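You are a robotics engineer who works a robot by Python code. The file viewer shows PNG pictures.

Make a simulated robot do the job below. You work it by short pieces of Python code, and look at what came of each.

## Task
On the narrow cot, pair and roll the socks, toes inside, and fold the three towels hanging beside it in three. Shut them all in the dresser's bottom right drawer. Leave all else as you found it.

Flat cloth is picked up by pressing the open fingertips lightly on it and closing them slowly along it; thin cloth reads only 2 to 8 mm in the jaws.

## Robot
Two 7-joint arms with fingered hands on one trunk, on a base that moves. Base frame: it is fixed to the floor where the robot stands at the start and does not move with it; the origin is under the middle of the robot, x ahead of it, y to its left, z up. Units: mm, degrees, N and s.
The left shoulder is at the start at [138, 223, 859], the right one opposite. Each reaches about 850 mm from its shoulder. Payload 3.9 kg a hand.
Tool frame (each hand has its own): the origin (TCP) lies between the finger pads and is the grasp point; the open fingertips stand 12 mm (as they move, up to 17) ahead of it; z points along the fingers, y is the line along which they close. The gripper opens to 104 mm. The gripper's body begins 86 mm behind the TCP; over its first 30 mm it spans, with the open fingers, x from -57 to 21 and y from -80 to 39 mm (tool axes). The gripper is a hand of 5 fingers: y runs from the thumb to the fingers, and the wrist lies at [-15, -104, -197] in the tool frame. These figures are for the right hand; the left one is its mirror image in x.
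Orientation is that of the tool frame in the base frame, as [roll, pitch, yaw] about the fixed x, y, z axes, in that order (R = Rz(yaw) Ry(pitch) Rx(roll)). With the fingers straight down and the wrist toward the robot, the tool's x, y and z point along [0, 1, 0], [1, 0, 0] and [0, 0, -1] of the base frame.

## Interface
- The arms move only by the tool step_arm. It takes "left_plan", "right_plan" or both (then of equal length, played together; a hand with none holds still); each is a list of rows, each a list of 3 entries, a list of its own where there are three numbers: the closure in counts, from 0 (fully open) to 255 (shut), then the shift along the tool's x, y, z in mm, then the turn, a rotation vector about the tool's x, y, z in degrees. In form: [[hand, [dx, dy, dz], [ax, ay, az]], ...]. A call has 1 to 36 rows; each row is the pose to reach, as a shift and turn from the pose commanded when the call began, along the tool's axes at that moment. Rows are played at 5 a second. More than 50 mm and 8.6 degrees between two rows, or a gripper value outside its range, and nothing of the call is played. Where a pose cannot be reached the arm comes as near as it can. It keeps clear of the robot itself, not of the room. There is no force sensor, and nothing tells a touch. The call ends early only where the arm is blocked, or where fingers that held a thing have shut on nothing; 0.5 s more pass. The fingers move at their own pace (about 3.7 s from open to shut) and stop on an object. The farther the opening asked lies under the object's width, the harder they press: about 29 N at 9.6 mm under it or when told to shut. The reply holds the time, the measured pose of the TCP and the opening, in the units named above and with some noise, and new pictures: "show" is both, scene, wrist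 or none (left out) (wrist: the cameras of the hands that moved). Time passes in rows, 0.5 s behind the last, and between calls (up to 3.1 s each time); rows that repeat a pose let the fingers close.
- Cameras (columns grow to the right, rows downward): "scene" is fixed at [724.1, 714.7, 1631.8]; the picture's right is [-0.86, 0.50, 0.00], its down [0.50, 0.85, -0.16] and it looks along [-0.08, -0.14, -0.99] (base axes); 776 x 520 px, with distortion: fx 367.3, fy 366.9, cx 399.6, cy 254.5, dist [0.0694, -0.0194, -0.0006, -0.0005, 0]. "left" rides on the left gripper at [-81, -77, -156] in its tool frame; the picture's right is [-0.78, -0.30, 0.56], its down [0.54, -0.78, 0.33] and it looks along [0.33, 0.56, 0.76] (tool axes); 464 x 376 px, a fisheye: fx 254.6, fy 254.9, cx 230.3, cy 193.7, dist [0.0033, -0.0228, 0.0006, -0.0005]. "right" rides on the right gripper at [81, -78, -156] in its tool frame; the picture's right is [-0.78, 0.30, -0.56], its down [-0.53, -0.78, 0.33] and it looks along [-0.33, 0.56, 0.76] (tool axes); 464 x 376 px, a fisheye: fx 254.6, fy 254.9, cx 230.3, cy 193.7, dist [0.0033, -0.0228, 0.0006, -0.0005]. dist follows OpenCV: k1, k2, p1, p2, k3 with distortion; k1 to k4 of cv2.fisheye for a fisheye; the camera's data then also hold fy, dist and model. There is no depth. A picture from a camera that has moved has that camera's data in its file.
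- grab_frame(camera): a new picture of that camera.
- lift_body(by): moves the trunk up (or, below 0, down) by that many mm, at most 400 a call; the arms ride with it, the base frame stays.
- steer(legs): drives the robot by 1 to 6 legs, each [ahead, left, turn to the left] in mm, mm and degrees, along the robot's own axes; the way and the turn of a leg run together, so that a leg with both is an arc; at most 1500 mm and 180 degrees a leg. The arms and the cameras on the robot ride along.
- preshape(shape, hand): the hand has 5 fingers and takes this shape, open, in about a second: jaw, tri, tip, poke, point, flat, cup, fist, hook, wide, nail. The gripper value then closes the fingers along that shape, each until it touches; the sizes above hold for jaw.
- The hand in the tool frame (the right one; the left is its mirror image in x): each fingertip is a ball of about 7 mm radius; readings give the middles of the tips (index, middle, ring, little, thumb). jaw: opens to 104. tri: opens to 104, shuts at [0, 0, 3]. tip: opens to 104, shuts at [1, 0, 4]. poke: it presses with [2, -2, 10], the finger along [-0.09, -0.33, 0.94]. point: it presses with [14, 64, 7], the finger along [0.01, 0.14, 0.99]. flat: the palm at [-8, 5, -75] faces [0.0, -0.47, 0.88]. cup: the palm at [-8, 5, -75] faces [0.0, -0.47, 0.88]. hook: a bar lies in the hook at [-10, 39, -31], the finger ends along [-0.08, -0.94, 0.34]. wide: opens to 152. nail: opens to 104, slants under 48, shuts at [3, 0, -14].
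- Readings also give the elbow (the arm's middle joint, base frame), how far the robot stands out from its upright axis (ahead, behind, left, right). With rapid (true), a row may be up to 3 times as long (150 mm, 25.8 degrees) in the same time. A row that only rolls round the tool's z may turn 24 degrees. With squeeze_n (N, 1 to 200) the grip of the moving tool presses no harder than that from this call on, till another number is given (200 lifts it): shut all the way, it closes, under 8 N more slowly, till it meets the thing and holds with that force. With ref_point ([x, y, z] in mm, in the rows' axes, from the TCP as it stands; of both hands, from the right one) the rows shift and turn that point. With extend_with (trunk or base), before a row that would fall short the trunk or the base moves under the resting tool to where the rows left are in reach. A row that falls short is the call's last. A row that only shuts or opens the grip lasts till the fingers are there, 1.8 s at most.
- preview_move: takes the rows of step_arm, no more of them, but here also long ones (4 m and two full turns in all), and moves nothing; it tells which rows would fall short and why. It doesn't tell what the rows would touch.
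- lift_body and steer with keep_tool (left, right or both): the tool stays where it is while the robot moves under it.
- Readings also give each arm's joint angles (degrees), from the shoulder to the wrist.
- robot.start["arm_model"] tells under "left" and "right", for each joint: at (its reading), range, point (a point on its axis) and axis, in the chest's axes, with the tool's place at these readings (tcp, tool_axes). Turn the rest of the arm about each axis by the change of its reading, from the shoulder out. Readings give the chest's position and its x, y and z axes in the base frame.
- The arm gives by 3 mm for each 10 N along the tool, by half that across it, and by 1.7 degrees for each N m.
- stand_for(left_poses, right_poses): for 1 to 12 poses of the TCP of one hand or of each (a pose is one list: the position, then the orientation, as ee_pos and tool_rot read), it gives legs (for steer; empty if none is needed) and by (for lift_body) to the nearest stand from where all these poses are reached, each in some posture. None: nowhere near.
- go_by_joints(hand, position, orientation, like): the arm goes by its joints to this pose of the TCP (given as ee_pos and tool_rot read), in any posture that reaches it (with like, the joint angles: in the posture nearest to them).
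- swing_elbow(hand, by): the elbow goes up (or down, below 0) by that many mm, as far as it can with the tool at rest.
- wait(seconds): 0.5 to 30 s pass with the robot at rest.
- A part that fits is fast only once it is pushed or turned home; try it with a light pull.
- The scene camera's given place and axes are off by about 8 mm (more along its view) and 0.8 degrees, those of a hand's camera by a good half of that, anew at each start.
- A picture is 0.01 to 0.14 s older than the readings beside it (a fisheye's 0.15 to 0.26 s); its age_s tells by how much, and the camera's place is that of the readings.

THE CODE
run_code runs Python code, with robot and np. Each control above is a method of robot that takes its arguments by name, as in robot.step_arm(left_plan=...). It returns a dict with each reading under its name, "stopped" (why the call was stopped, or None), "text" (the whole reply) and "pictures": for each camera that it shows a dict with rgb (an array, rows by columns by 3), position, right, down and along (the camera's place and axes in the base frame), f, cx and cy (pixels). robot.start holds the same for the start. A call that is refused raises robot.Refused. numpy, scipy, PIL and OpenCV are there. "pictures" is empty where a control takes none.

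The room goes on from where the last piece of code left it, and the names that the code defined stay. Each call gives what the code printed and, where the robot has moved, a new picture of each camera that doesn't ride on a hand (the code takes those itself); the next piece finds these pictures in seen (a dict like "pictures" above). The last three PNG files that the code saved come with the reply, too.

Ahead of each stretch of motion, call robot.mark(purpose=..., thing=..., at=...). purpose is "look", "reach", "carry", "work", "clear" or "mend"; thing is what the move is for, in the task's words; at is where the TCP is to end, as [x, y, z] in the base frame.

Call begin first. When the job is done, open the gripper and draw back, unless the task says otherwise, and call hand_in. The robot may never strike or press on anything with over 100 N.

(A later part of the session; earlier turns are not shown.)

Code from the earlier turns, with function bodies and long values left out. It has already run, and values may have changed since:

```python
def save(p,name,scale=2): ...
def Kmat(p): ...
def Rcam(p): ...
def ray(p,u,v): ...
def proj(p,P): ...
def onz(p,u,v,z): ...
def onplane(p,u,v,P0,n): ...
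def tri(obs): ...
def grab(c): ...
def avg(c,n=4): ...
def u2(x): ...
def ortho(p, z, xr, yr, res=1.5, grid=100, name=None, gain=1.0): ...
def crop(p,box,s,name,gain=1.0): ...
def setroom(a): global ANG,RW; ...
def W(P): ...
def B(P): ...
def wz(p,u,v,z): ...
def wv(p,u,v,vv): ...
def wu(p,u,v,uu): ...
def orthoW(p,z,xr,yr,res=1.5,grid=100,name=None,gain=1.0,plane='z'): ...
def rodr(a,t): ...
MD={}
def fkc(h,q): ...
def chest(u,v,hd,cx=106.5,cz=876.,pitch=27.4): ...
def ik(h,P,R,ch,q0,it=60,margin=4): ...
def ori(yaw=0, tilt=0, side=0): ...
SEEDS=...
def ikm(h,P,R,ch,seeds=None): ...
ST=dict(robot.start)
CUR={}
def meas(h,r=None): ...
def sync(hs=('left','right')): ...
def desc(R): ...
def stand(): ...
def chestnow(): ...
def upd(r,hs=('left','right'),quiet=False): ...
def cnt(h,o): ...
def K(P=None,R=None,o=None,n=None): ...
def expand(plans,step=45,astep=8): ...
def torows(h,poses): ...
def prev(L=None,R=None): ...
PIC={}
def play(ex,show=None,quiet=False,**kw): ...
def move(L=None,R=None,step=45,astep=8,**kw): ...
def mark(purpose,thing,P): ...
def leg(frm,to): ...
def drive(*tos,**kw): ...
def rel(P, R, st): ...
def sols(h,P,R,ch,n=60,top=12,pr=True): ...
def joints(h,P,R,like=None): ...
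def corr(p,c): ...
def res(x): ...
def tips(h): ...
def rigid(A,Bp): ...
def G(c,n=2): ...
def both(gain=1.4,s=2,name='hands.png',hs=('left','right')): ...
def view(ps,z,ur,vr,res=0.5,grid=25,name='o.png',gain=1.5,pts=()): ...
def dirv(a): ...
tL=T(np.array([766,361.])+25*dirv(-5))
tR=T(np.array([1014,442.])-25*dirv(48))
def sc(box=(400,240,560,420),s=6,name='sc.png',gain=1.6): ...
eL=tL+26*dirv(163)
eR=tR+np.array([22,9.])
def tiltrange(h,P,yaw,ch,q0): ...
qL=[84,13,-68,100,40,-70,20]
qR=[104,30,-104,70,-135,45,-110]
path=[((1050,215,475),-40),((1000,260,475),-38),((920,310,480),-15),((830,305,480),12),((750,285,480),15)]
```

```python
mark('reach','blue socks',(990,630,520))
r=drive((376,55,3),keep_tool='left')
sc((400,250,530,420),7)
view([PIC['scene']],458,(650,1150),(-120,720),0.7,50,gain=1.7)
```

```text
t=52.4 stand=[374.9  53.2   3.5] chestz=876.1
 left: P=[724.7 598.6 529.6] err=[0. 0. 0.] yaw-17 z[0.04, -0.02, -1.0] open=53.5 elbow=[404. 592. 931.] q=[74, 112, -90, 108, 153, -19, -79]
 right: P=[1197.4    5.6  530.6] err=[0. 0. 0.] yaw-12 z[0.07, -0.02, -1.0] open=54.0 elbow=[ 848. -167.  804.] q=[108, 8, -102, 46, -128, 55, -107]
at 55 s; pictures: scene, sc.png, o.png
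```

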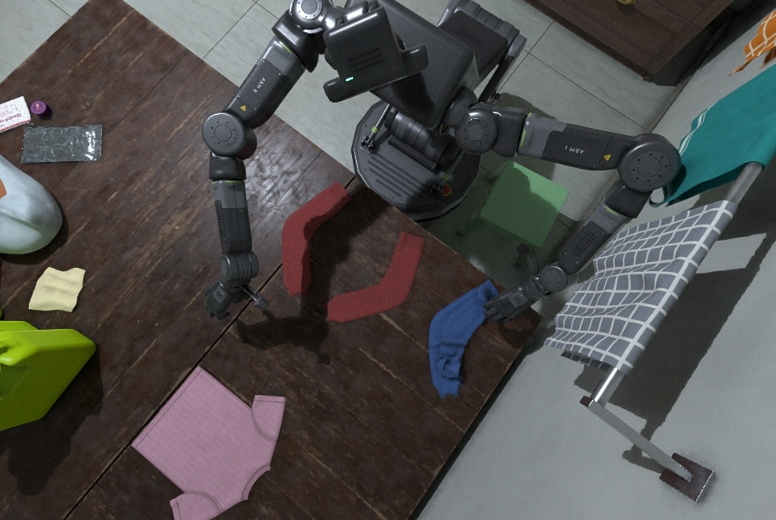

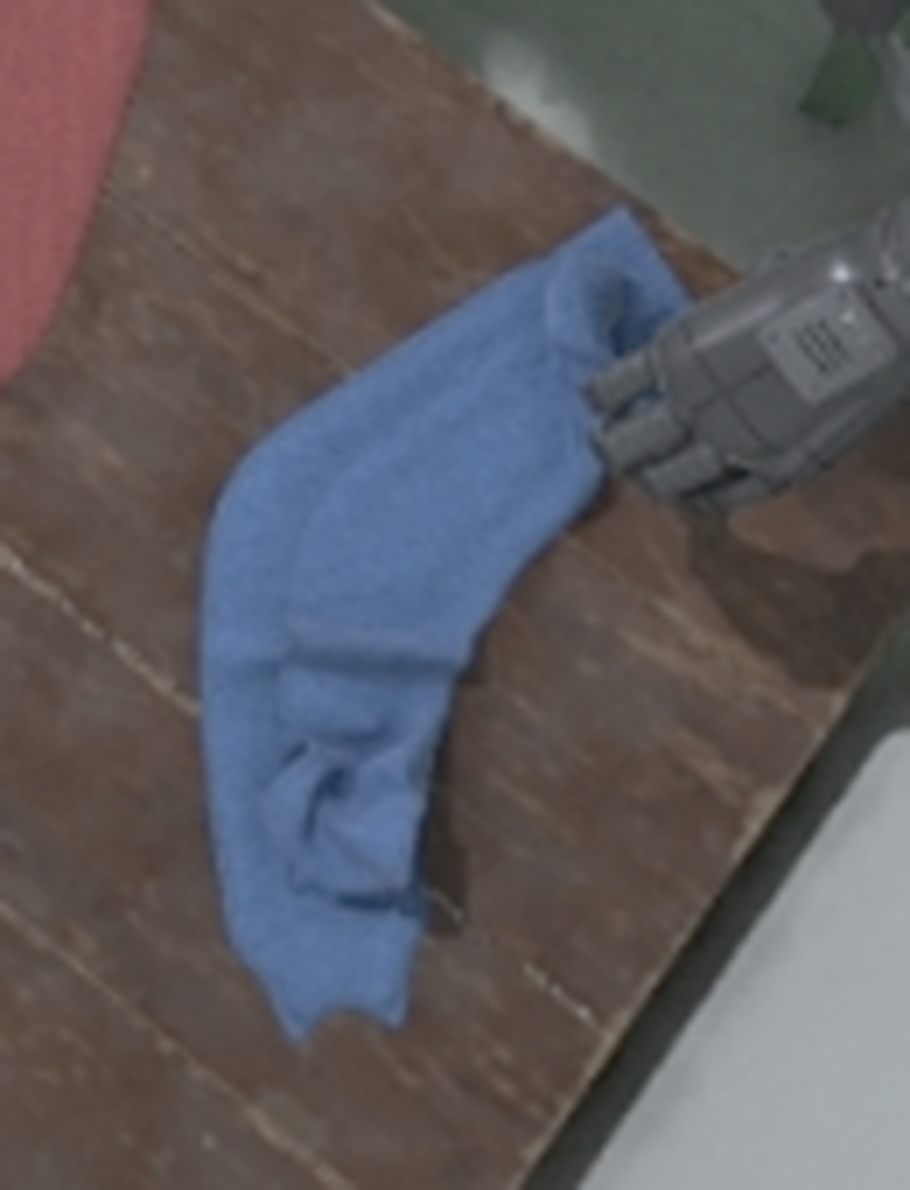

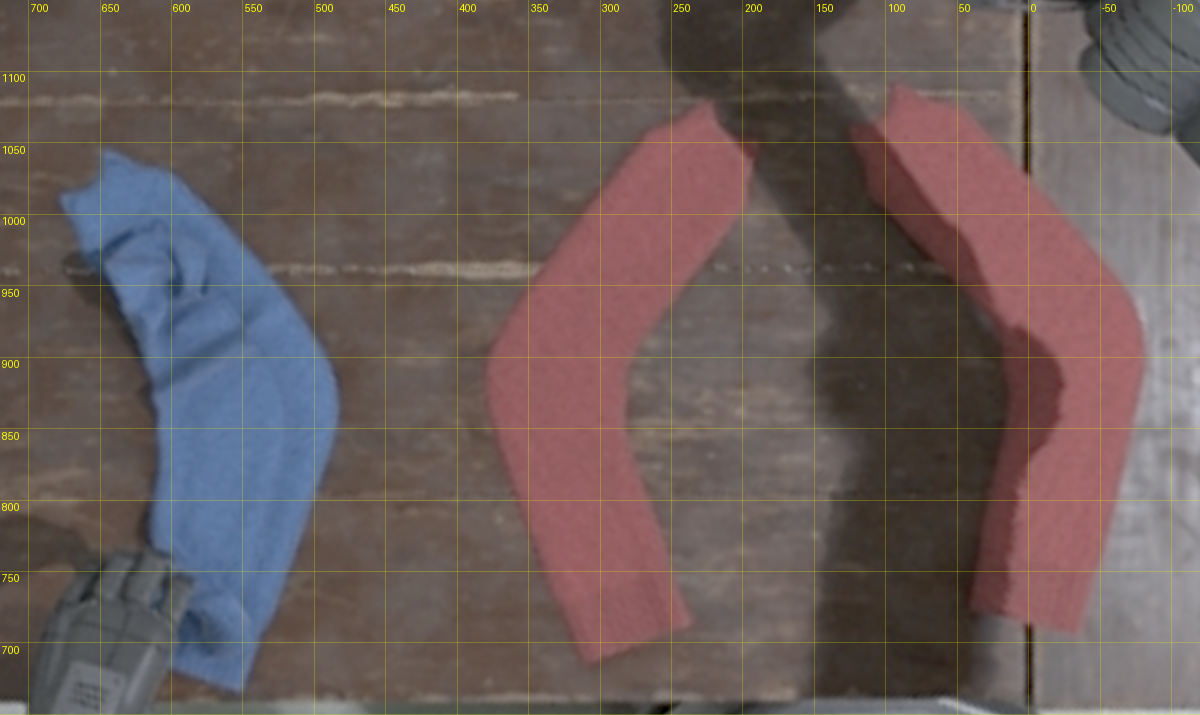

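```python
g=np.array([984,623.])
mark('reach','blue socks',(*g,461))
r=move(L=[K((860,590,560),ori(12,2),74),K((*g,520),ori(39,0.5),72)],step=35)
r=robot.swing_elbow(hand='left',by=-120); upd(r,['left'])
both(hs=('left',))
view([PIC['left']],458,(850,1100),(480,720),0.3,25,gain=1.7,pts=[g,g+43*dirv(39),g-43*dirv(39)])
```

```text
t=58.2 stand=[375.   53.1   3.5] chestz=875.5
 left: P=[952.8 616.  530.3] err=[-31.2  -7.   10.3] yaw32 z[0.02, 0.0, -1.0] open=71.4 elbow=[726. 483. 992.] q=[-29, 147, -17, 91, 164, 12, 8]
!! time_s: 58.2
left_ee_pos: [651.4, 929.0, 530.3]
left_tool_rot: [179.1, 0.5, 144.3]
left_opening: 71.4
left_shape: jaw
left_fingertips: [[-5.9, 42.9, 3.9], [11.5, 42.2, 4.6], [26.9, 43.2, 0.3], [42.3, 42.0, -11.9], [-0.1, -43.5, 3.1]]
left_joint angles: [-29.3, 147.0, -17.0, 91.2, 164.1, 12.0, 8.3]
left_elbow: [491.0, 720.0, 992.0]
left hand out of reach, approached as far as the arm can: row 8 (row 8: joint 2, 5 at its end (1 is at the shoulder); short by 34.0 mm and 7.0 degrees)
right_ee_pos: [1107.6, 456.0, 530.6]
right_tool_rot: [176.0, 0.1, 99.7]
right_opening: 54.0
right_shape: jaw
right_fingertips: [[6.0, 32.9, 3.8], [-10.9, 33.9, 3.4], [-27.7, 35.0, 0.0], [-43.1, 36.7, -12.6], [-0.4, -34.6, 3.1]]
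right_joint angles: [108.7, 8.1, -102.3, 47.2, -128.1, 55.5, -106.4]
right_elbow: [850.0, 164.0, 805.0]
left joints allow a turn about the tool's z of: [100.0, 0.0]
trunk travel left (down, up): [-23.0, 368.0]
robot x, y, heading: [327.5, 190.2, 25.6]
stands out: [880.0, 460.0, 590.0, 320.0]
chest position: [422.2, 239.0, 875.5]
chest axes: [[0.801, 0.3794, -0.4632], [-0.4288, 0.9034, -0.0015], [0.4179, 0.1998, 0.8862]]
t=58.9 stand=[375.   53.1   3.5] chestz=875.5
 left: P=[952.8 616.1 530.3] err=[-0.1  0.1  0. ] yaw32 z[0.02, 0.0, -1.0] open=71.4 elbow=[726. 483. 992.] q=[-29, 147, -17, 91, 164, 12, 8]
at 59 s; pictures: scene, hands.png, o.png
```

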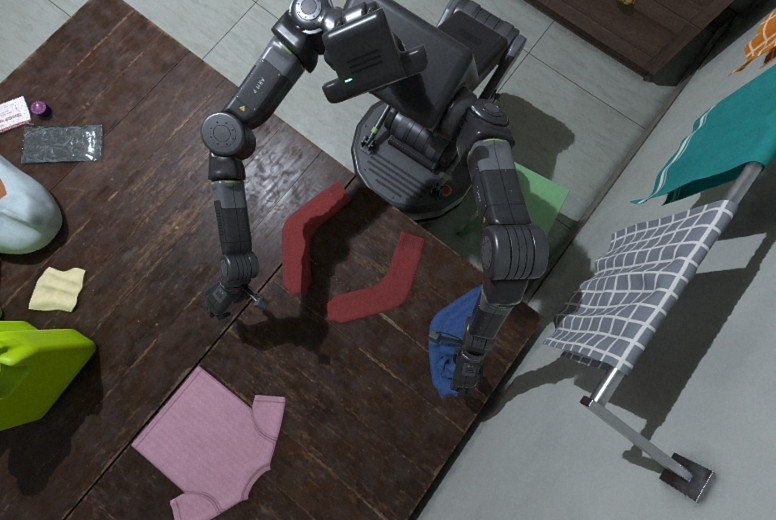

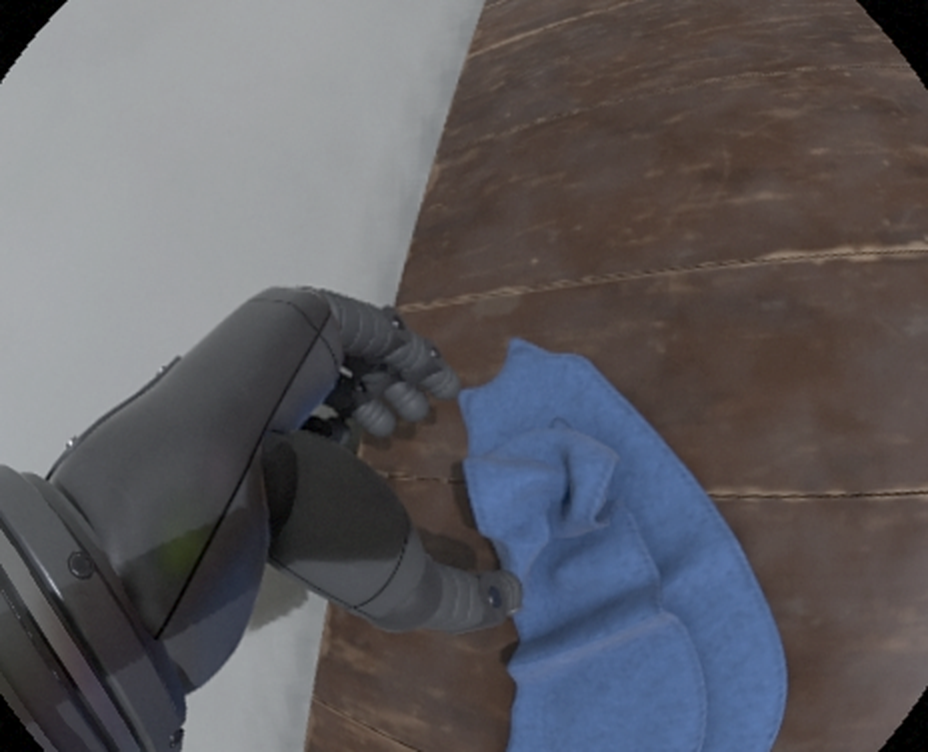

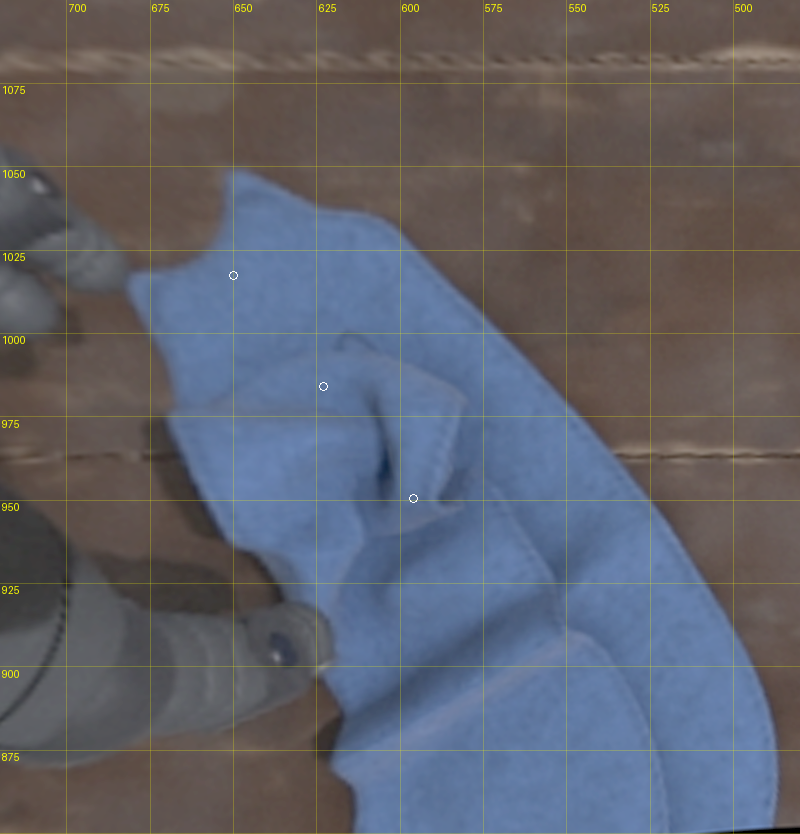

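```python
def jpath(h,q0,q1,n=10):
    c,Rc=chestnow()
    for s in np.linspace(0,1,n+1):
        p,R,pts,_=fkc(h,np.array(q0)*(1-s)+np.array(q1)*s); print(round(s,1),'tcp',(Rc@p+c).round(),'elbow',(Rc@pts[3]+c).round(),'wrist',(Rc@pts[5]+c).round())
ch=chestnow()
o=sols('left',(984,623,560),ori(39,0),ch,80,14)
q0=ST['left_joint angles']
best=[s for s in o if s[1][1]<80][0]; print(best[1]); jpath('left',q0,best[1])
```

```text
57 [93, 72, -76, 84, 51, -58, 60] elbow [597. 596. 812.]
53 [79, 69, -57, 84, 48, -62, 56] elbow [593. 592. 785.]
51 [75, 69, -51, 84, 47, -63, 55] elbow [592. 591. 777.]
49 [68, 66, -41, 84, 44, -66, 52] elbow [591. 585. 759.]
48 [110, 72, -98, 84, 55, -53, 64] elbow [603. 597. 839.]
48 [68, 66, -40, 84, 44, -66, 51] elbow [591. 585. 757.]
48 [67, 65, -39, 84, 43, -67, 51] elbow [591. 584. 755.]
48 [67, 65, -38, 84, 43, -67, 51] elbow [591. 583. 753.]
45 [61, 61, -28, 84, 40, -70, 47] elbow [591. 575. 731.]
42 [114, 72, -104, 84, 56, -52, 65] elbow [605. 597. 846.]
39 [56, 53, -13, 84, 32, -76, 39] elbow [598. 551. 691.]
38 [109, 72, -97, 84, -125, 53, -116] elbow [602. 597. 837.]
34 [89, 71, -71, 84, -130, 59, -121] elbow [595. 596. 805.]
33 [54, 42, 2, 84, 22, -81, 28] elbow [616. 512. 649.]
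[ 93.2  71.6 -76.3  84.4  51.4 -57.7  60.2]
0.0 tcp [952. 615. 534.] elbow [728. 482. 991.] wrist [851. 571. 729.]
0.1 tcp [923. 671. 586.] elbow [ 672.  515. 1019.] wrist [821. 624. 779.]
0.2 tcp [882. 712. 612.] elbow [ 614.  543. 1028.] wrist [781. 666. 807.]
0.3 tcp [839. 735. 615.] elbow [ 561.  566. 1018.] wrist [743. 695. 812.]
0.4 tcp [807. 743. 597.] elbow [517. 585. 991.] wrist [715. 711. 799.]
0.5 tcp [790. 735. 568.] elbow [489. 599. 954.] wrist [705. 714. 774.]
0.6 tcp [795. 718. 538.] elbow [480. 609. 911.] wrist [715. 706. 746.]
0.7 tcp [819. 694. 514.] elbow [488. 613. 869.] wrist [744. 686. 725.]
0.8 tcp [862. 668. 505.] elbow [513. 613. 836.] wrist [788. 656. 716.]
0.9 tcp [919. 644. 519.] elbow [551. 607. 816.] wrist [841. 616. 727.]
1.0 tcp [984. 623. 560.] elbow [597. 596. 812.] wrist [893. 569. 757.]
at 59 s; pictures: none, as the robot has not moved
```

```python
ch=chestnow()
for P,y,t in [((750,15,463),-103,0),((735,283,470),-73,-30),((735,390,590),-90,0),((750,15,463),77,0),((735,283,470),105,30),((735,390,590),90,0)]:
    print('L',P,y,t); o=sols('left',P,ori(y,t),ch,30,3)
for P,y,t in [((1025,75,463),131,0),((1025,75,463),115,0),((1020,245,470),55,30),((1020,360,590),80,10),((1025,75,463),-49,0),((1020,245,470),-125,-30)]:
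    print('R',P,y,t); o=sols('right',P,ori(y,t),ch,30,3)
```

```text
L (750, 15, 463) -103 0
32 [59, 19, -65, 111, 59, -75, -34] elbow [669. 384. 594.]
32 [67, 22, -74, 111, 62, -67, -30] elbow [698. 400. 622.]
32 [55, 17, -60, 111, 56, -79, -37] elbow [651. 371. 579.]
L (735, 283, 470) -73 -30
13 [39, 41, -36, 131, 45, -102, -22] elbow [556. 497. 613.]
13 [45, 46, -44, 131, 48, -97, -17] elbow [572. 517. 636.]
13 [44, 46, -43, 131, 48, -97, -18] elbow [570. 514. 633.]
L (735, 390, 590) -90 0
20 [33, 100, -26, 124, 127, -55, -82] elbow [496. 610. 905.]
20 [27, 102, -22, 124, 129, -53, -84] elbow [502. 608. 919.]
20 [6, 72, 18, 124, -72, 81, 113] elbow [466. 598. 763.]
L (750, 15, 463) 77 0
4 [103, -18, -116, 92, -100, 106, 9] elbow [801. 184. 772.]
4 [99, -16, -113, 92, -104, 110, 8] elbow [798. 193. 752.]
4 [98, -16, -113, 91, -104, 111, 8] elbow [797. 193. 750.]
L (735, 283, 470) 105 30
4 [107, 5, -133, 103, -83, 111, 26] elbow [820. 320. 787.]
4 [114, -2, -143, 103, 104, -100, -156] elbow [828. 278. 824.]
4 [107, 5, -133, 103, 97, -111, -154] elbow [820. 321. 786.]
L (735, 390, 590) 90 0
R (1025, 75, 463) 131 0
5 [96, -10, -39, 7, -112, 91, 63] elbow [827. -74. 755.]
5 [97, -9, -57, 7, -95, 90, 63] elbow [827. -74. 755.]
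5 [98, -9, -70, 7, -82, 89, 63] elbow [827. -74. 755.]
R (1025, 75, 463) 115 0
30 [94, 7, -78, 39, 107, -74, -90] elbow [ 831. -165.  733.]
29 [91, 7, -68, 39, -83, 78, 91] elbow [ 825. -162.  719.]
29 [91, 6, -66, 39, -85, 78, 91] elbow [ 824. -160.  717.]
R (1020, 245, 470) 55 30
32 [85, 10, -92, 71, 0, -15, 66] elbow [ 804. -180.  683.]
18 [103, 5, -122, 71, 146, 21, -50] elbow [ 842. -151.  765.]
17 [102, 5, -120, 71, 147, 21, -53] elbow [ 841. -154.  760.]
R (1020, 360, 590) 80 10
R (1025, 75, 463) -49 0
21 [105, -1, -110, 65, 55, -89, 128] elbow [ 843. -115.  779.]
20 [99, 0, -99, 65, -135, 94, -56] elbow [ 835. -124.  749.]
18 [112, -5, -122, 65, -113, 82, -48] elbow [847. -98. 814.]
R (1020, 245, 470) -125 -30
at 59 s; pictures: none, as the robot has not moved
```

```python
def track(h,poses,ch,q0):
    q=np.array(q0,float); lo,hi=MD[h]['rng'].T; m=99; ev=-1e9; E=0; qs=[]
    for P,R in poses:
        q,e_,pts=ik(h,P,R,ch,q,it=30,margin=2); E=max(E,e_); qs.append(q)
        mm=np.minimum(q-lo,hi-q); m=min(m,mm.min()); ev=max(ev,pts[3][1])
    return round(E),round(m),round(ev),qs
def dens(keys,n=4):
    out=[]
    for (P0,y0,t0),(P1,y1,t1) in zip(keys[:-1],keys[1:]):
        for s in np.linspace(0,1,n,endpoint=False): out.append((np.array(P0)*(1-s)+np.array(P1)*s,ori(y0+(y1-y0)*s,t0+(t1-t0)*s)))
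    out.append((np.array(keys[-1][0]),ori(*keys[-1][1:]))); return out
LA=dens([((755,15,463),-100,0),((755,60,590),-88,0),((740,385,590),-70,0),((740,283,470),-65,-25)])
LB=dens([((755,15,463),72,0),((755,60,590),75,0),((740,385,590),85,0),((740,283,470),95,25)])
RA=dens([((1020,72,463),120,0),((1020,90,590),95,5),((1020,350,590),75,5),((1020,245,470),55,25)])
for st in [(375,53,3.5),(375,53,20),(330,53,20),(330,0,25),(375,-100,25),(375,-150,45),(350,-200,55)]:
    ch=chest(*st); out=[]
    for h,pa,seeds in (('left',LA,[[60,20,-65,110,60,-75,-34]]),('left',LB,[[90,-10,-90,90,0,-80,90],[103,-10,-116,92,-100,100,9]]),('right',RA,[[105,20,-100,60,-110,70,-150],[94,7,-78,39,107,-74,-90],[91,7,-68,39,-83,78,91]])):
        out.append([track(h,pa,ch,s)[:3] for s in seeds])
    print(st,out)
```

```text
(375, 53, 3.5) [[(0, 4, 609)], [(72, 2, 173), (12, 2, 563)], [(64, 2, -15), (1, 2, -7), (1, 2, -7)]]
(375, 53, 20) [[(0, 18, 592)], [(82, 2, 210), (35, 2, 556)], [(69, 2, 0), (0, 37, -55), (0, 2, -35)]]
(330, 53, 20) [[(0, 20, 580)], [(90, 2, 222), (34, 2, 547)], [(105, 2, 57), (0, 33, -32), (0, 2, -28)]]
(330, 0, 25) [[(0, 21, 533)], [(77, 2, 200), (22, 2, 522)], [(60, 2, -13), (0, 32, -34), (0, 2, -31)]]
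(375, -100, 25) [[(0, 25, 461)], [(42, 2, 151), (0, 2, 467)], [(47, 2, -48), (0, 8, -17), (5, 2, -17)]]
(375, -150, 45) [[(0, 16, 384)], [(0, 2, 406), (0, 2, 406)], [(56, 2, -43), (0, 44, -61), (8, 2, -36)]]
(350, -200, 55) [[(40, 2, 281)], [(16, 2, 320), (10, 2, 320)], [(67, 2, -47), (0, 44, -52), (4, 2, -38)]]
at 59 s; pictures: none, as the robot has not moved
```

```python
st2=(332,0,25); ch2=chest(*st2)
print('L');oL_=sols('left',(755,15,560),ori(-100),ch2,60,8)
print('R');oR_=sols('right',(1020,72,560),ori(122),ch2,80,12)
qLt=ik('left',(755,15,560),ori(-100),ch2,[70,15,-65,110,70,-70,-50])[0]; print(qLt)
jpath('left',ST['left_joint angles'],qLt)
for s in ([94,20,-78,60,107,-74,-90],[94,20,-78,60,-83,78,91]):
    qRt=ik('right',(1020,72,560),ori(122),ch2,s)[0]; print(qRt); jpath('right',ST['right_joint angles'],qRt,5)
```

```text
L
24 [101, 2, -91, 94, -84, 59, 141] elbow [653. 387. 765.]
24 [101, 2, -91, 94, 96, -59, -39] elbow [653. 387. 766.]
23 [87, 0, -76, 94, 83, -75, -39] elbow [629. 366. 696.]
22 [83, -1, -72, 94, 79, -79, -40] elbow [621. 356. 678.]
22 [117, -1, -108, 94, -65, 42, 135] elbow [671. 378. 853.]
21 [81, -1, -70, 94, 77, -81, -41] elbow [617. 350. 670.]
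21 [119, -2, -110, 94, -61, 40, 133] elbow [672. 375. 863.]
17 [72, -5, -61, 94, -111, 91, 137] elbow [599. 319. 637.]
R
44 [113, 40, -103, 62, -47, 69, 92] elbow [ 874. -208.  835.]
41 [106, 40, -89, 62, -57, 74, 96] elbow [ 870. -213.  808.]
40 [105, 40, -87, 62, 121, -74, -83] elbow [ 869. -213.  804.]
39 [107, 40, -91, 62, 124, -73, -84] elbow [ 870. -212.  812.]
37 [101, 40, -80, 62, 116, -77, -82] elbow [ 866. -213.  790.]
37 [101, 40, -79, 62, 116, -77, -82] elbow [ 866. -212.  789.]
34 [97, 39, -71, 62, 110, -80, -80] elbow [ 863. -211.  774.]
34 [97, 39, -71, 62, 110, -80, -80] elbow [ 863. -211.  773.]
33 [96, 39, -68, 62, -73, 82, 100] elbow [ 861. -209.  766.]
31 [94, 38, -64, 62, -75, 83, 101] elbow [ 859. -207.  760.]
30 [92, 37, -60, 62, -78, 85, 101] elbow [ 857. -205.  752.]
29 [92, 37, -60, 62, 102, -85, -79] elbow [ 857. -205.  752.]
[ 79.3  -2.  -68.4  93.9  75.7 -82.7 -41. ]
0.0 tcp [952. 615. 534.] elbow [728. 482. 991.] wrist [851. 571. 729.]
0.1 tcp [872. 668. 534.] elbow [653. 543. 994.] wrist [788. 637. 739.]
0.2 tcp [797. 667. 500.] elbow [580. 586. 964.] wrist [728. 668. 712.]
0.3 tcp [746. 615. 447.] elbow [522. 610. 905.] wrist [689. 663. 658.]
0.4 tcp [727. 523. 398.] elbow [492. 612. 828.] wrist [682. 623. 593.]
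0.5 tcp [733. 405. 371.] elbow [493. 594. 746.] wrist [710. 551. 539.]
0.6 tcp [751. 280. 373.] elbow [526. 556. 674.] wrist [762. 454. 513.]
0.7 tcp [768. 162. 401.] elbow [583. 501. 625.] wrist [820. 339. 527.]
0.8 tcp [778.  60. 447.] elbow [652. 432. 606.] wrist [864. 218. 580.]
0.9 tcp [779. -23. 501.] elbow [717. 354. 620.] wrist [874.  99. 663.]
1.0 tcp [772. -88. 559.] elbow [764. 271. 662.] wrist [841.  -7. 756.]
[ 98.6  39.5 -73.7  62.  111.8 -79.3 -80.7]
0.0 tcp [1197.    6.  534.] elbow [ 851. -168.  804.] wrist [1078.   16.  723.]
0.2 tcp [1178.  123.  590.] elbow [ 846. -203.  795.] wrist [1084.  -30.  723.]
0.4 tcp [1260.   63.  717.] elbow [ 838. -239.  788.] wrist [1088.  -79.  726.]
0.6 tcp [1306. -122.  688.] elbow [ 826. -273.  782.] wrist [1087. -129.  732.]
0.8 tcp [1209. -199.  558.] elbow [ 810. -307.  779.] wrist [1083. -181.  742.]
1.0 tcp [1040. -133.  558.] elbow [ 791. -338.  777.] wrist [1074. -233.  755.]
[ 96.1  38.9 -68.5  62.  -71.8  81.4 100. ]
0.0 tcp [1197.    6.  534.] elbow [ 851. -168.  804.] wrist [1078.   16.  723.]
0.2 tcp [1183.   -8.  523.] elbow [ 846. -203.  793.] wrist [1084.  -29.  722.]
0.4 tcp [1172.  -41.  521.] elbow [ 837. -237.  783.] wrist [1087.  -76.  725.]
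0.6 tcp [1146.  -85.  519.] elbow [ 825. -271.  776.] wrist [1087. -127.  731.]
0.8 tcp [1097. -118.  527.] elbow [ 808. -304.  770.] wrist [1083. -179.  741.]
1.0 tcp [1040. -133.  558.] elbow [ 789. -336.  767.] wrist [1074. -233.  755.]
at 59 s; pictures: none, as the robot has not moved
```

```python
r=prev(L=[K((915,560,650),ori(10,2))])
qm=ik('left',(915,560,650),ori(10,2),chestnow(),ST['left_joint angles'],margin=0)[0]; print(qm)
qLt=ik('left',(755,15,620),ori(-100),ch2,[100,2,-90,94,96,-59,-39])[0]; print(qLt)
jpath('left',qm,qLt)
```

```text
every row is in reach
left fingertips at the last pose, as now bent (base frame): [[677.0, 881.0, 647.0], [668.0, 895.0, 647.0], [659.0, 909.0, 651.0], [650.0, 921.0, 663.0], [600.0, 840.0, 645.0]]
[  2.3 139.9 -21.4 107.7 144.4   1.2  -3.5]
[105.9   1.9 -85.9  96.4  99.6 -63.5 -35.4]
0.0 tcp [915. 560. 650.] elbow [ 610.  509. 1073.] wrist [802. 555. 844.]
0.1 tcp [875. 584. 628.] elbow [ 550.  559. 1033.] wrist [762. 599. 820.]
0.2 tcp [851. 567. 586.] elbow [509. 594. 970.] wrist [739. 614. 774.]
0.3 tcp [847. 512. 543.] elbow [494. 612. 895.] wrist [740. 600. 719.]
0.4 tcp [859. 426. 514.] elbow [508. 611. 819.] wrist [767. 557. 671.]
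0.5 tcp [875. 321. 508.] elbow [549. 593. 754.] wrist [811. 488. 643.]
0.6 tcp [883. 210. 524.] elbow [610. 558. 710.] wrist [858. 399. 642.]
0.7 tcp [874. 106. 555.] elbow [679. 508. 694.] wrist [895. 297. 670.]
0.8 tcp [847.  18. 586.] elbow [745. 445. 706.] wrist [908. 190. 717.]
0.9 tcp [809. -47. 609.] elbow [796. 372. 742.] wrist [890.  86. 770.]
1.0 tcp [773. -88. 619.] elbow [823. 295. 794.] wrist [841.  -7. 816.]
at 59 s; pictures: scene
```

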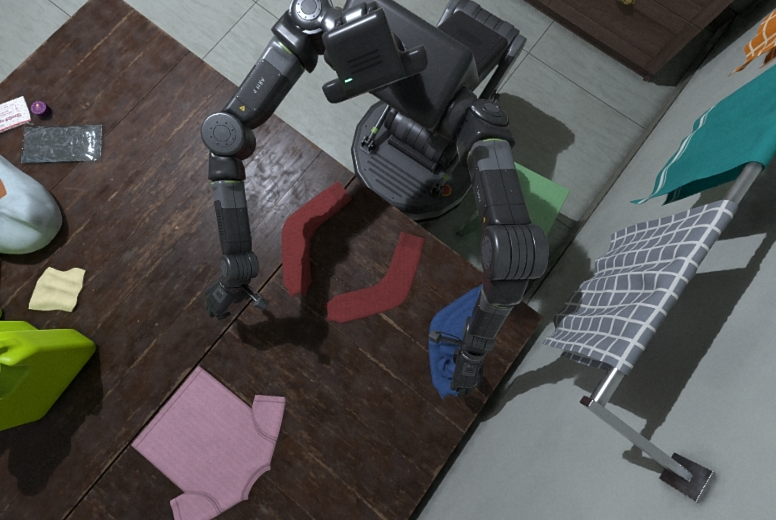

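```python
mark('mend','red sock',(755,15,620))
r=move(L=[K((915,560,650),ori(10,2),50)],R=[K(CUR['right'][0]+[-30,0,40],o=50)])
r=drive((332,0,3.5))
r=joints('right',*rel((1020,72,570),ori(122),st2),like=[105,40,-87,62,-60,76,97])
r=joints('left',*rel((755,15,620),ori(-100),st2),like=qLt)
mark('reach','red sock',(755,15,620))
r=drive(st2)
both()
```

```text
t=61.0 stand=[374.9  53.2   3.5] chestz=875.6
 left: P=[915.1 560.7 649.8] err=[ 0.1  0.7 -0.2] yaw10 z[0.03, 0.0, -1.0] open=49.9 elbow=[ 605.  509. 1075.] q=[3, 140, -22, 108, 143, 1, -3]
 right: P=[1167.2    5.6  570.6] err=[-0.2 -0.   0. ] yaw-12 z[0.07, -0.02, -1.0] open=50.2 elbow=[ 849. -205.  833.] q=[114, 15, -102, 64, -129, 63, -100]
t=62.6 stand=[329.5   2.    3.1] chestz=875.5
 left: P=[872.2 507.6 649.4] err=[0. 0. 0.] yaw10 z[0.03, 0.0, -1.0] open=49.9 elbow=[ 562.  456. 1074.] q=[3, 140, -22, 108, 143, 1, -3]
 right: P=[1123.5  -47.8  569.9] err=[0. 0. 0.] yaw-12 z[0.07, -0.02, -1.0] open=50.2 elbow=[ 805. -258.  833.] q=[114, 15, -102, 63, -129, 63, -100]
t=67.1 stand=[329.5   2.    3.2] chestz=875.5
 right: P=[ 994.9 -188.   569.4] err=[ 0.1 -0.4 -0.6] yaw100 z[-0.0, 0.0, -1.0] open=49.8 elbow=[ 745. -400.  808.] q=[106, 42, -86, 64, -60, 75, 98]
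t=72.8 stand=[329.5   2.    3.2] chestz=875.7
 left: P=[ 728.  -141.3  619.5] err=[ 0.1 -0.3 -0.5] yaw-122 z[-0.0, 0.0, -1.0] open=50.0 elbow=[776. 241. 788.] q=[105, 2, -84, 97, 98, -65, -34]
t=74.5 stand=[331.7  -4.   25.3] chestz=875.8
 left: P=[755.   14.2 620. ] err=[0. 0. 0.] yaw-100 z[-0.0, 0.0, -1.0] open=50.0 elbow=[658. 388. 789.] q=[105, 2, -84, 97, 98, -65, -34]
 right: P=[1021.4   68.9  569.3] err=[0. 0. 0.] yaw122 z[0.0, 0.0, -1.0] open=49.8 elbow=[ 868. -220.  809.] q=[106, 42, -86, 64, -60, 75, 98]
at 74 s; pictures: scene, hands.png
```

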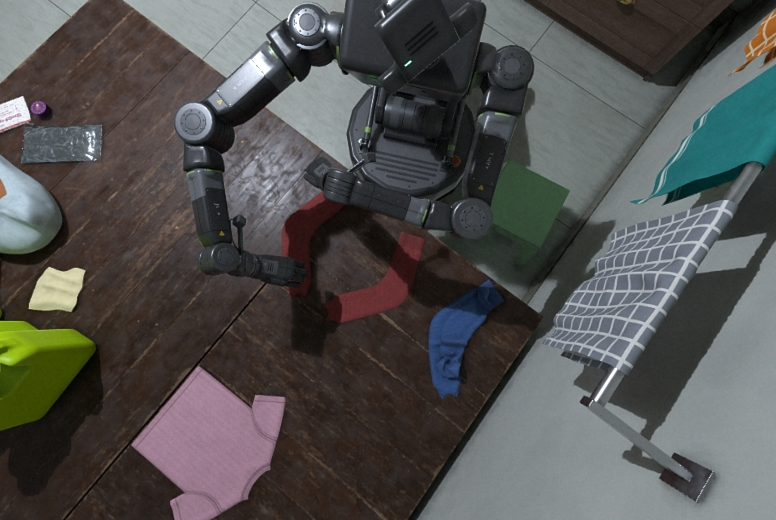

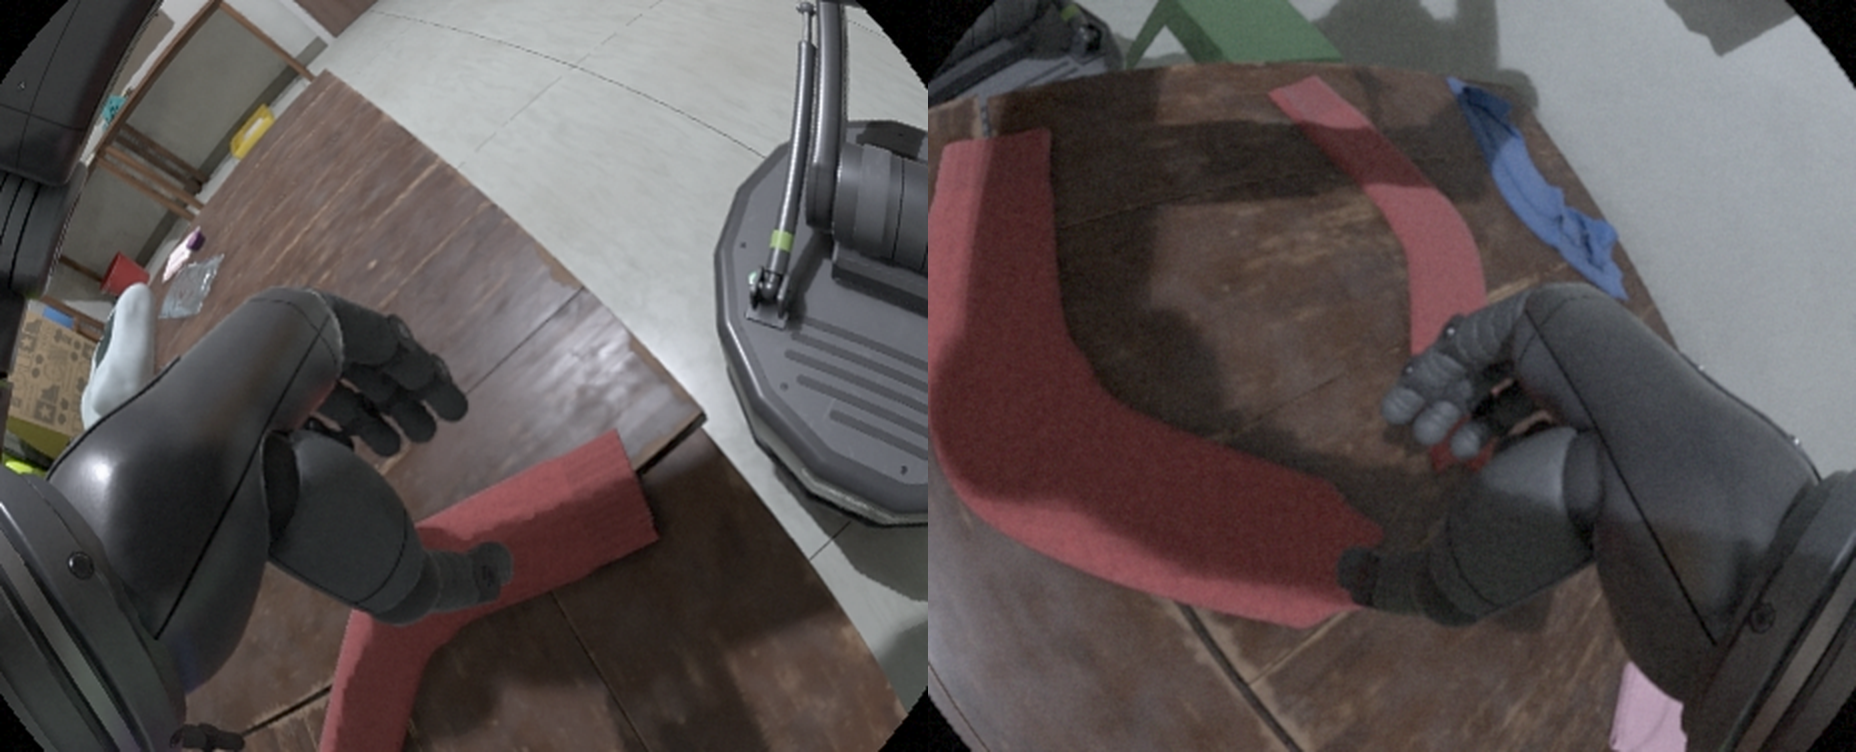

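```python
gL=np.array([745,11.]); gR=np.array([1034,83.])
view([PIC['left'],PIC['right']],457,(650,1120),(-120,200),0.5,50,gain=1.6,pts=[gL+30*dirv(-102),gL-30*dirv(-102),gR+30*dirv(126),gR-30*dirv(126)])
_=prev(L=[K((*gL,461),ori(-102,2.5)),K((748,60,590),ori(-88)),K((735,380,590),ori(-72)),K((730,283,472),ori(-68,-25))],
       R=[K((*gR,461),ori(126,2.5)),K((1030,100,590),ori(100,5)),K((1020,345,590),ori(80,5)),K((1025,240,472),ori(55,25))])
```

```text
every row is in reach
left fingertips at the last pose, as now bent (base frame): [[585.0, 513.0, 455.0], [597.0, 525.0, 455.0], [610.0, 534.0, 458.0], [626.0, 540.0, 468.0], [548.0, 559.0, 483.0]]
right fingertips at the last pose, as now bent (base frame): [[859.0, 640.0, 482.0], [876.0, 637.0, 482.0], [892.0, 632.0, 486.0], [906.0, 626.0, 498.0], [852.0, 581.0, 456.0]]
at 74 s; pictures: scene, o.png
```

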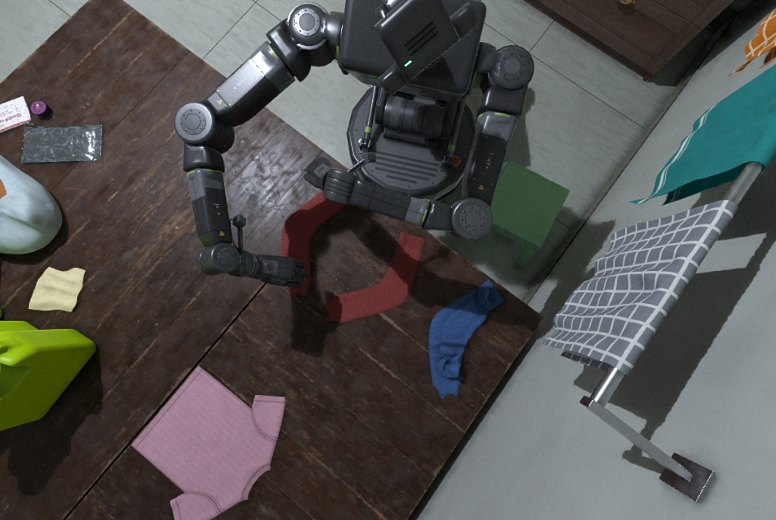

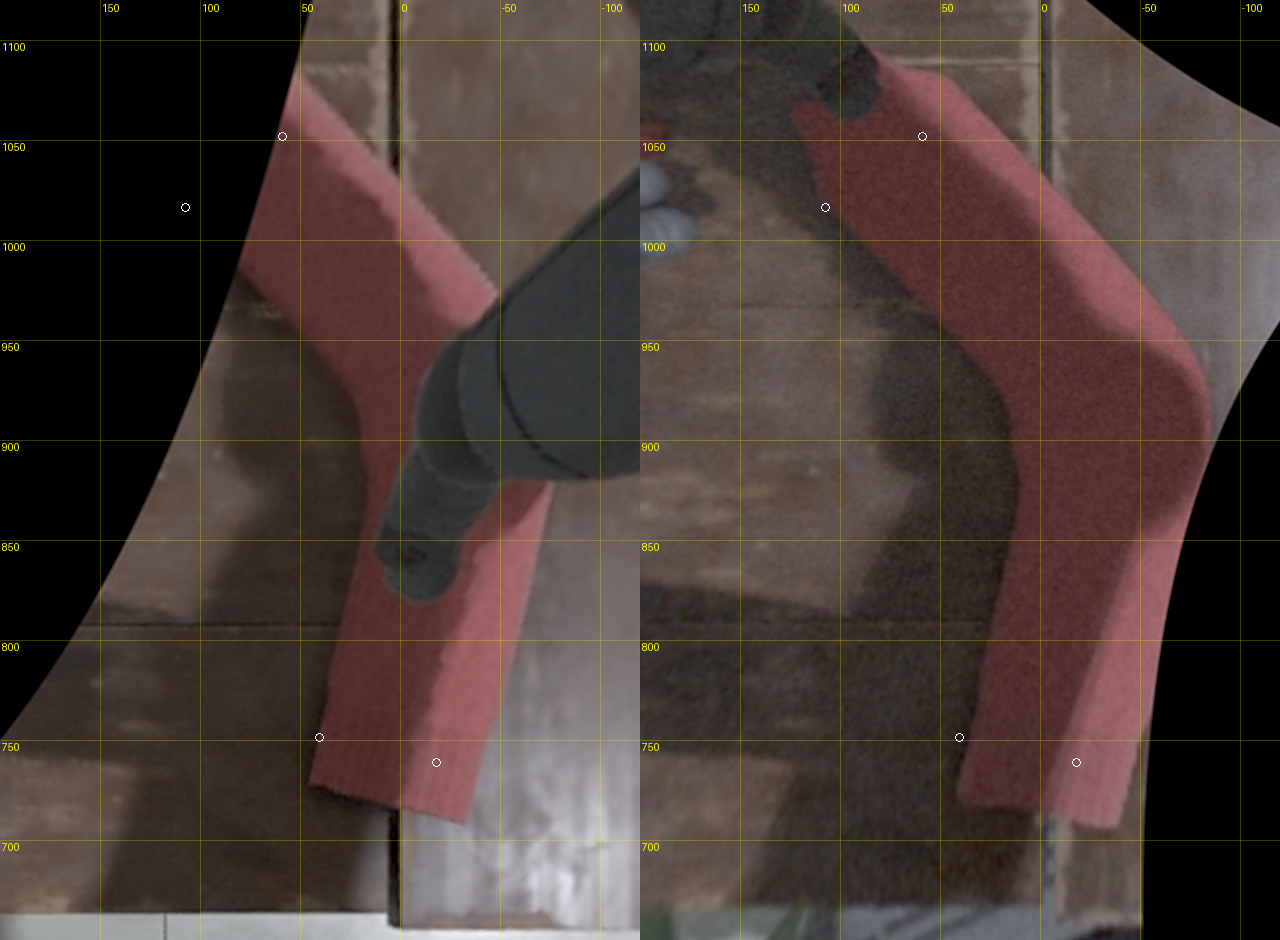

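```python
gL=np.array([746,5.]); gR=np.array([1034,76.])
mark('reach','red sock',(*gL,461))
r=move(L=[K((*gL,490),ori(-102,2.5),46),K((*gL,461),n=3),K(n=1),K(o=0,n=10),K(n=2)],R=[K((*gR,490),ori(126,2.5),46),K((*gR,461),n=3),K(n=1),K(o=0,n=10),K(n=2)],step=35,squeeze_n=15)
both()
```

```text
t=80.4 stand=[331.7  -4.   25.2] chestz=875.8
 left: P=[746.    5.2 462.2] err=[-0.   0.2  1.2] yaw-102 z[-0.01, -0.04, -1.0] open=10.1 elbow=[628. 371. 697.] q=[88, 1, -94, 86, 90, -55, -50]
 right: P=[1034.4   76.4  462.4] err=[0.4 0.4 1.4] yaw126 z[-0.02, 0.04, -1.0] open=8.1 elbow=[ 863. -157.  752.] q=[96, 30, -84, 39, -57, 76, 78]
at 81 s; pictures: scene, hands.png
```

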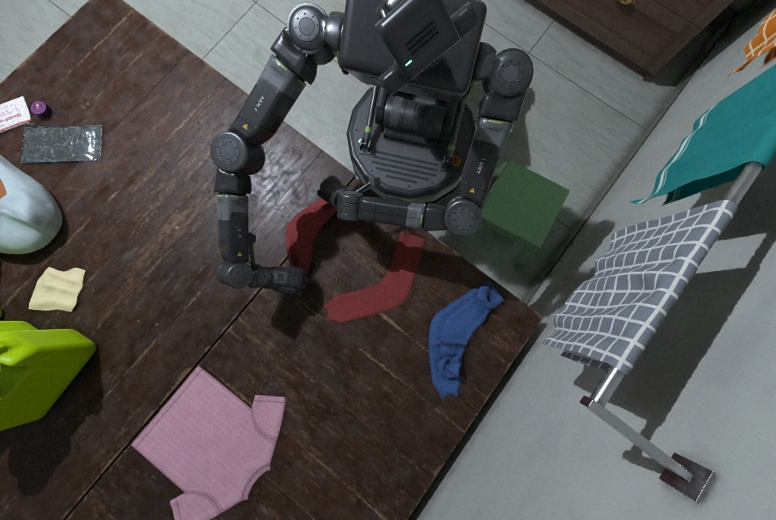

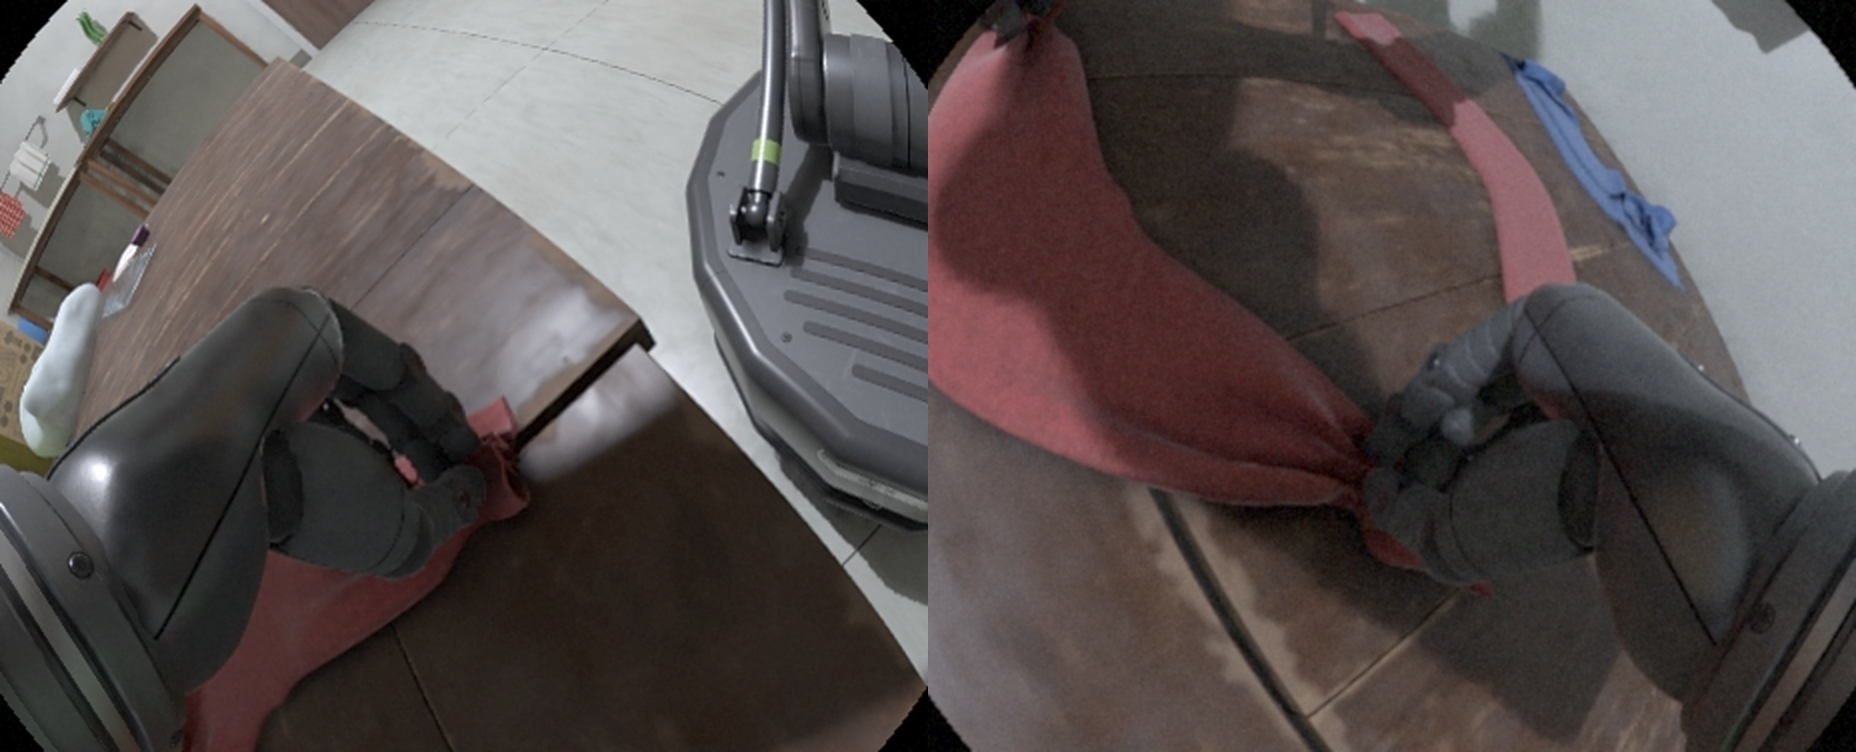

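```python
tL=np.array([730,276.]); tR=np.array([1019,241.]); n_=np.array([0.12,0.993])
mark('carry','red sock',(*tL,472))
r=move(L=[K((747,0,520),ori(-98,0)),K((748,20,580),ori(-92,0)),K((746,90,608),ori(-86,0)),K((*(tL+130*n_),608),ori(-78,0))],
       R=[K((1033,68,520),ori(118,3)),K((1033,75,580),ori(108,4)),K((1035,115,608),ori(98,5)),K((*(tR+130*n_),608),ori(78,5))],step=32)
both(); sc((290,200,450,350),6)
```

```text
t=85.5 stand=[331.7  -4.   25.2] chestz=875.6
 left: P=[745.  406.1 607.5] err=[-0.6  1.1 -0.5] yaw-78 z[-0.0, 0.0, -1.0] open=9.7 elbow=[439. 575. 801.] q=[100, 54, -75, 97, 113, -75, -66]
 right: P=[1034.   372.3  607.7] err=[-0.6  2.3 -0.3] yaw78 z[0.02, 0.08, -1.0] open=4.0 elbow=[845.   3. 828.] q=[112, 2, -91, 35, -73, 46, 152]
at 87 s; pictures: scene, hands.png, sc.png
```

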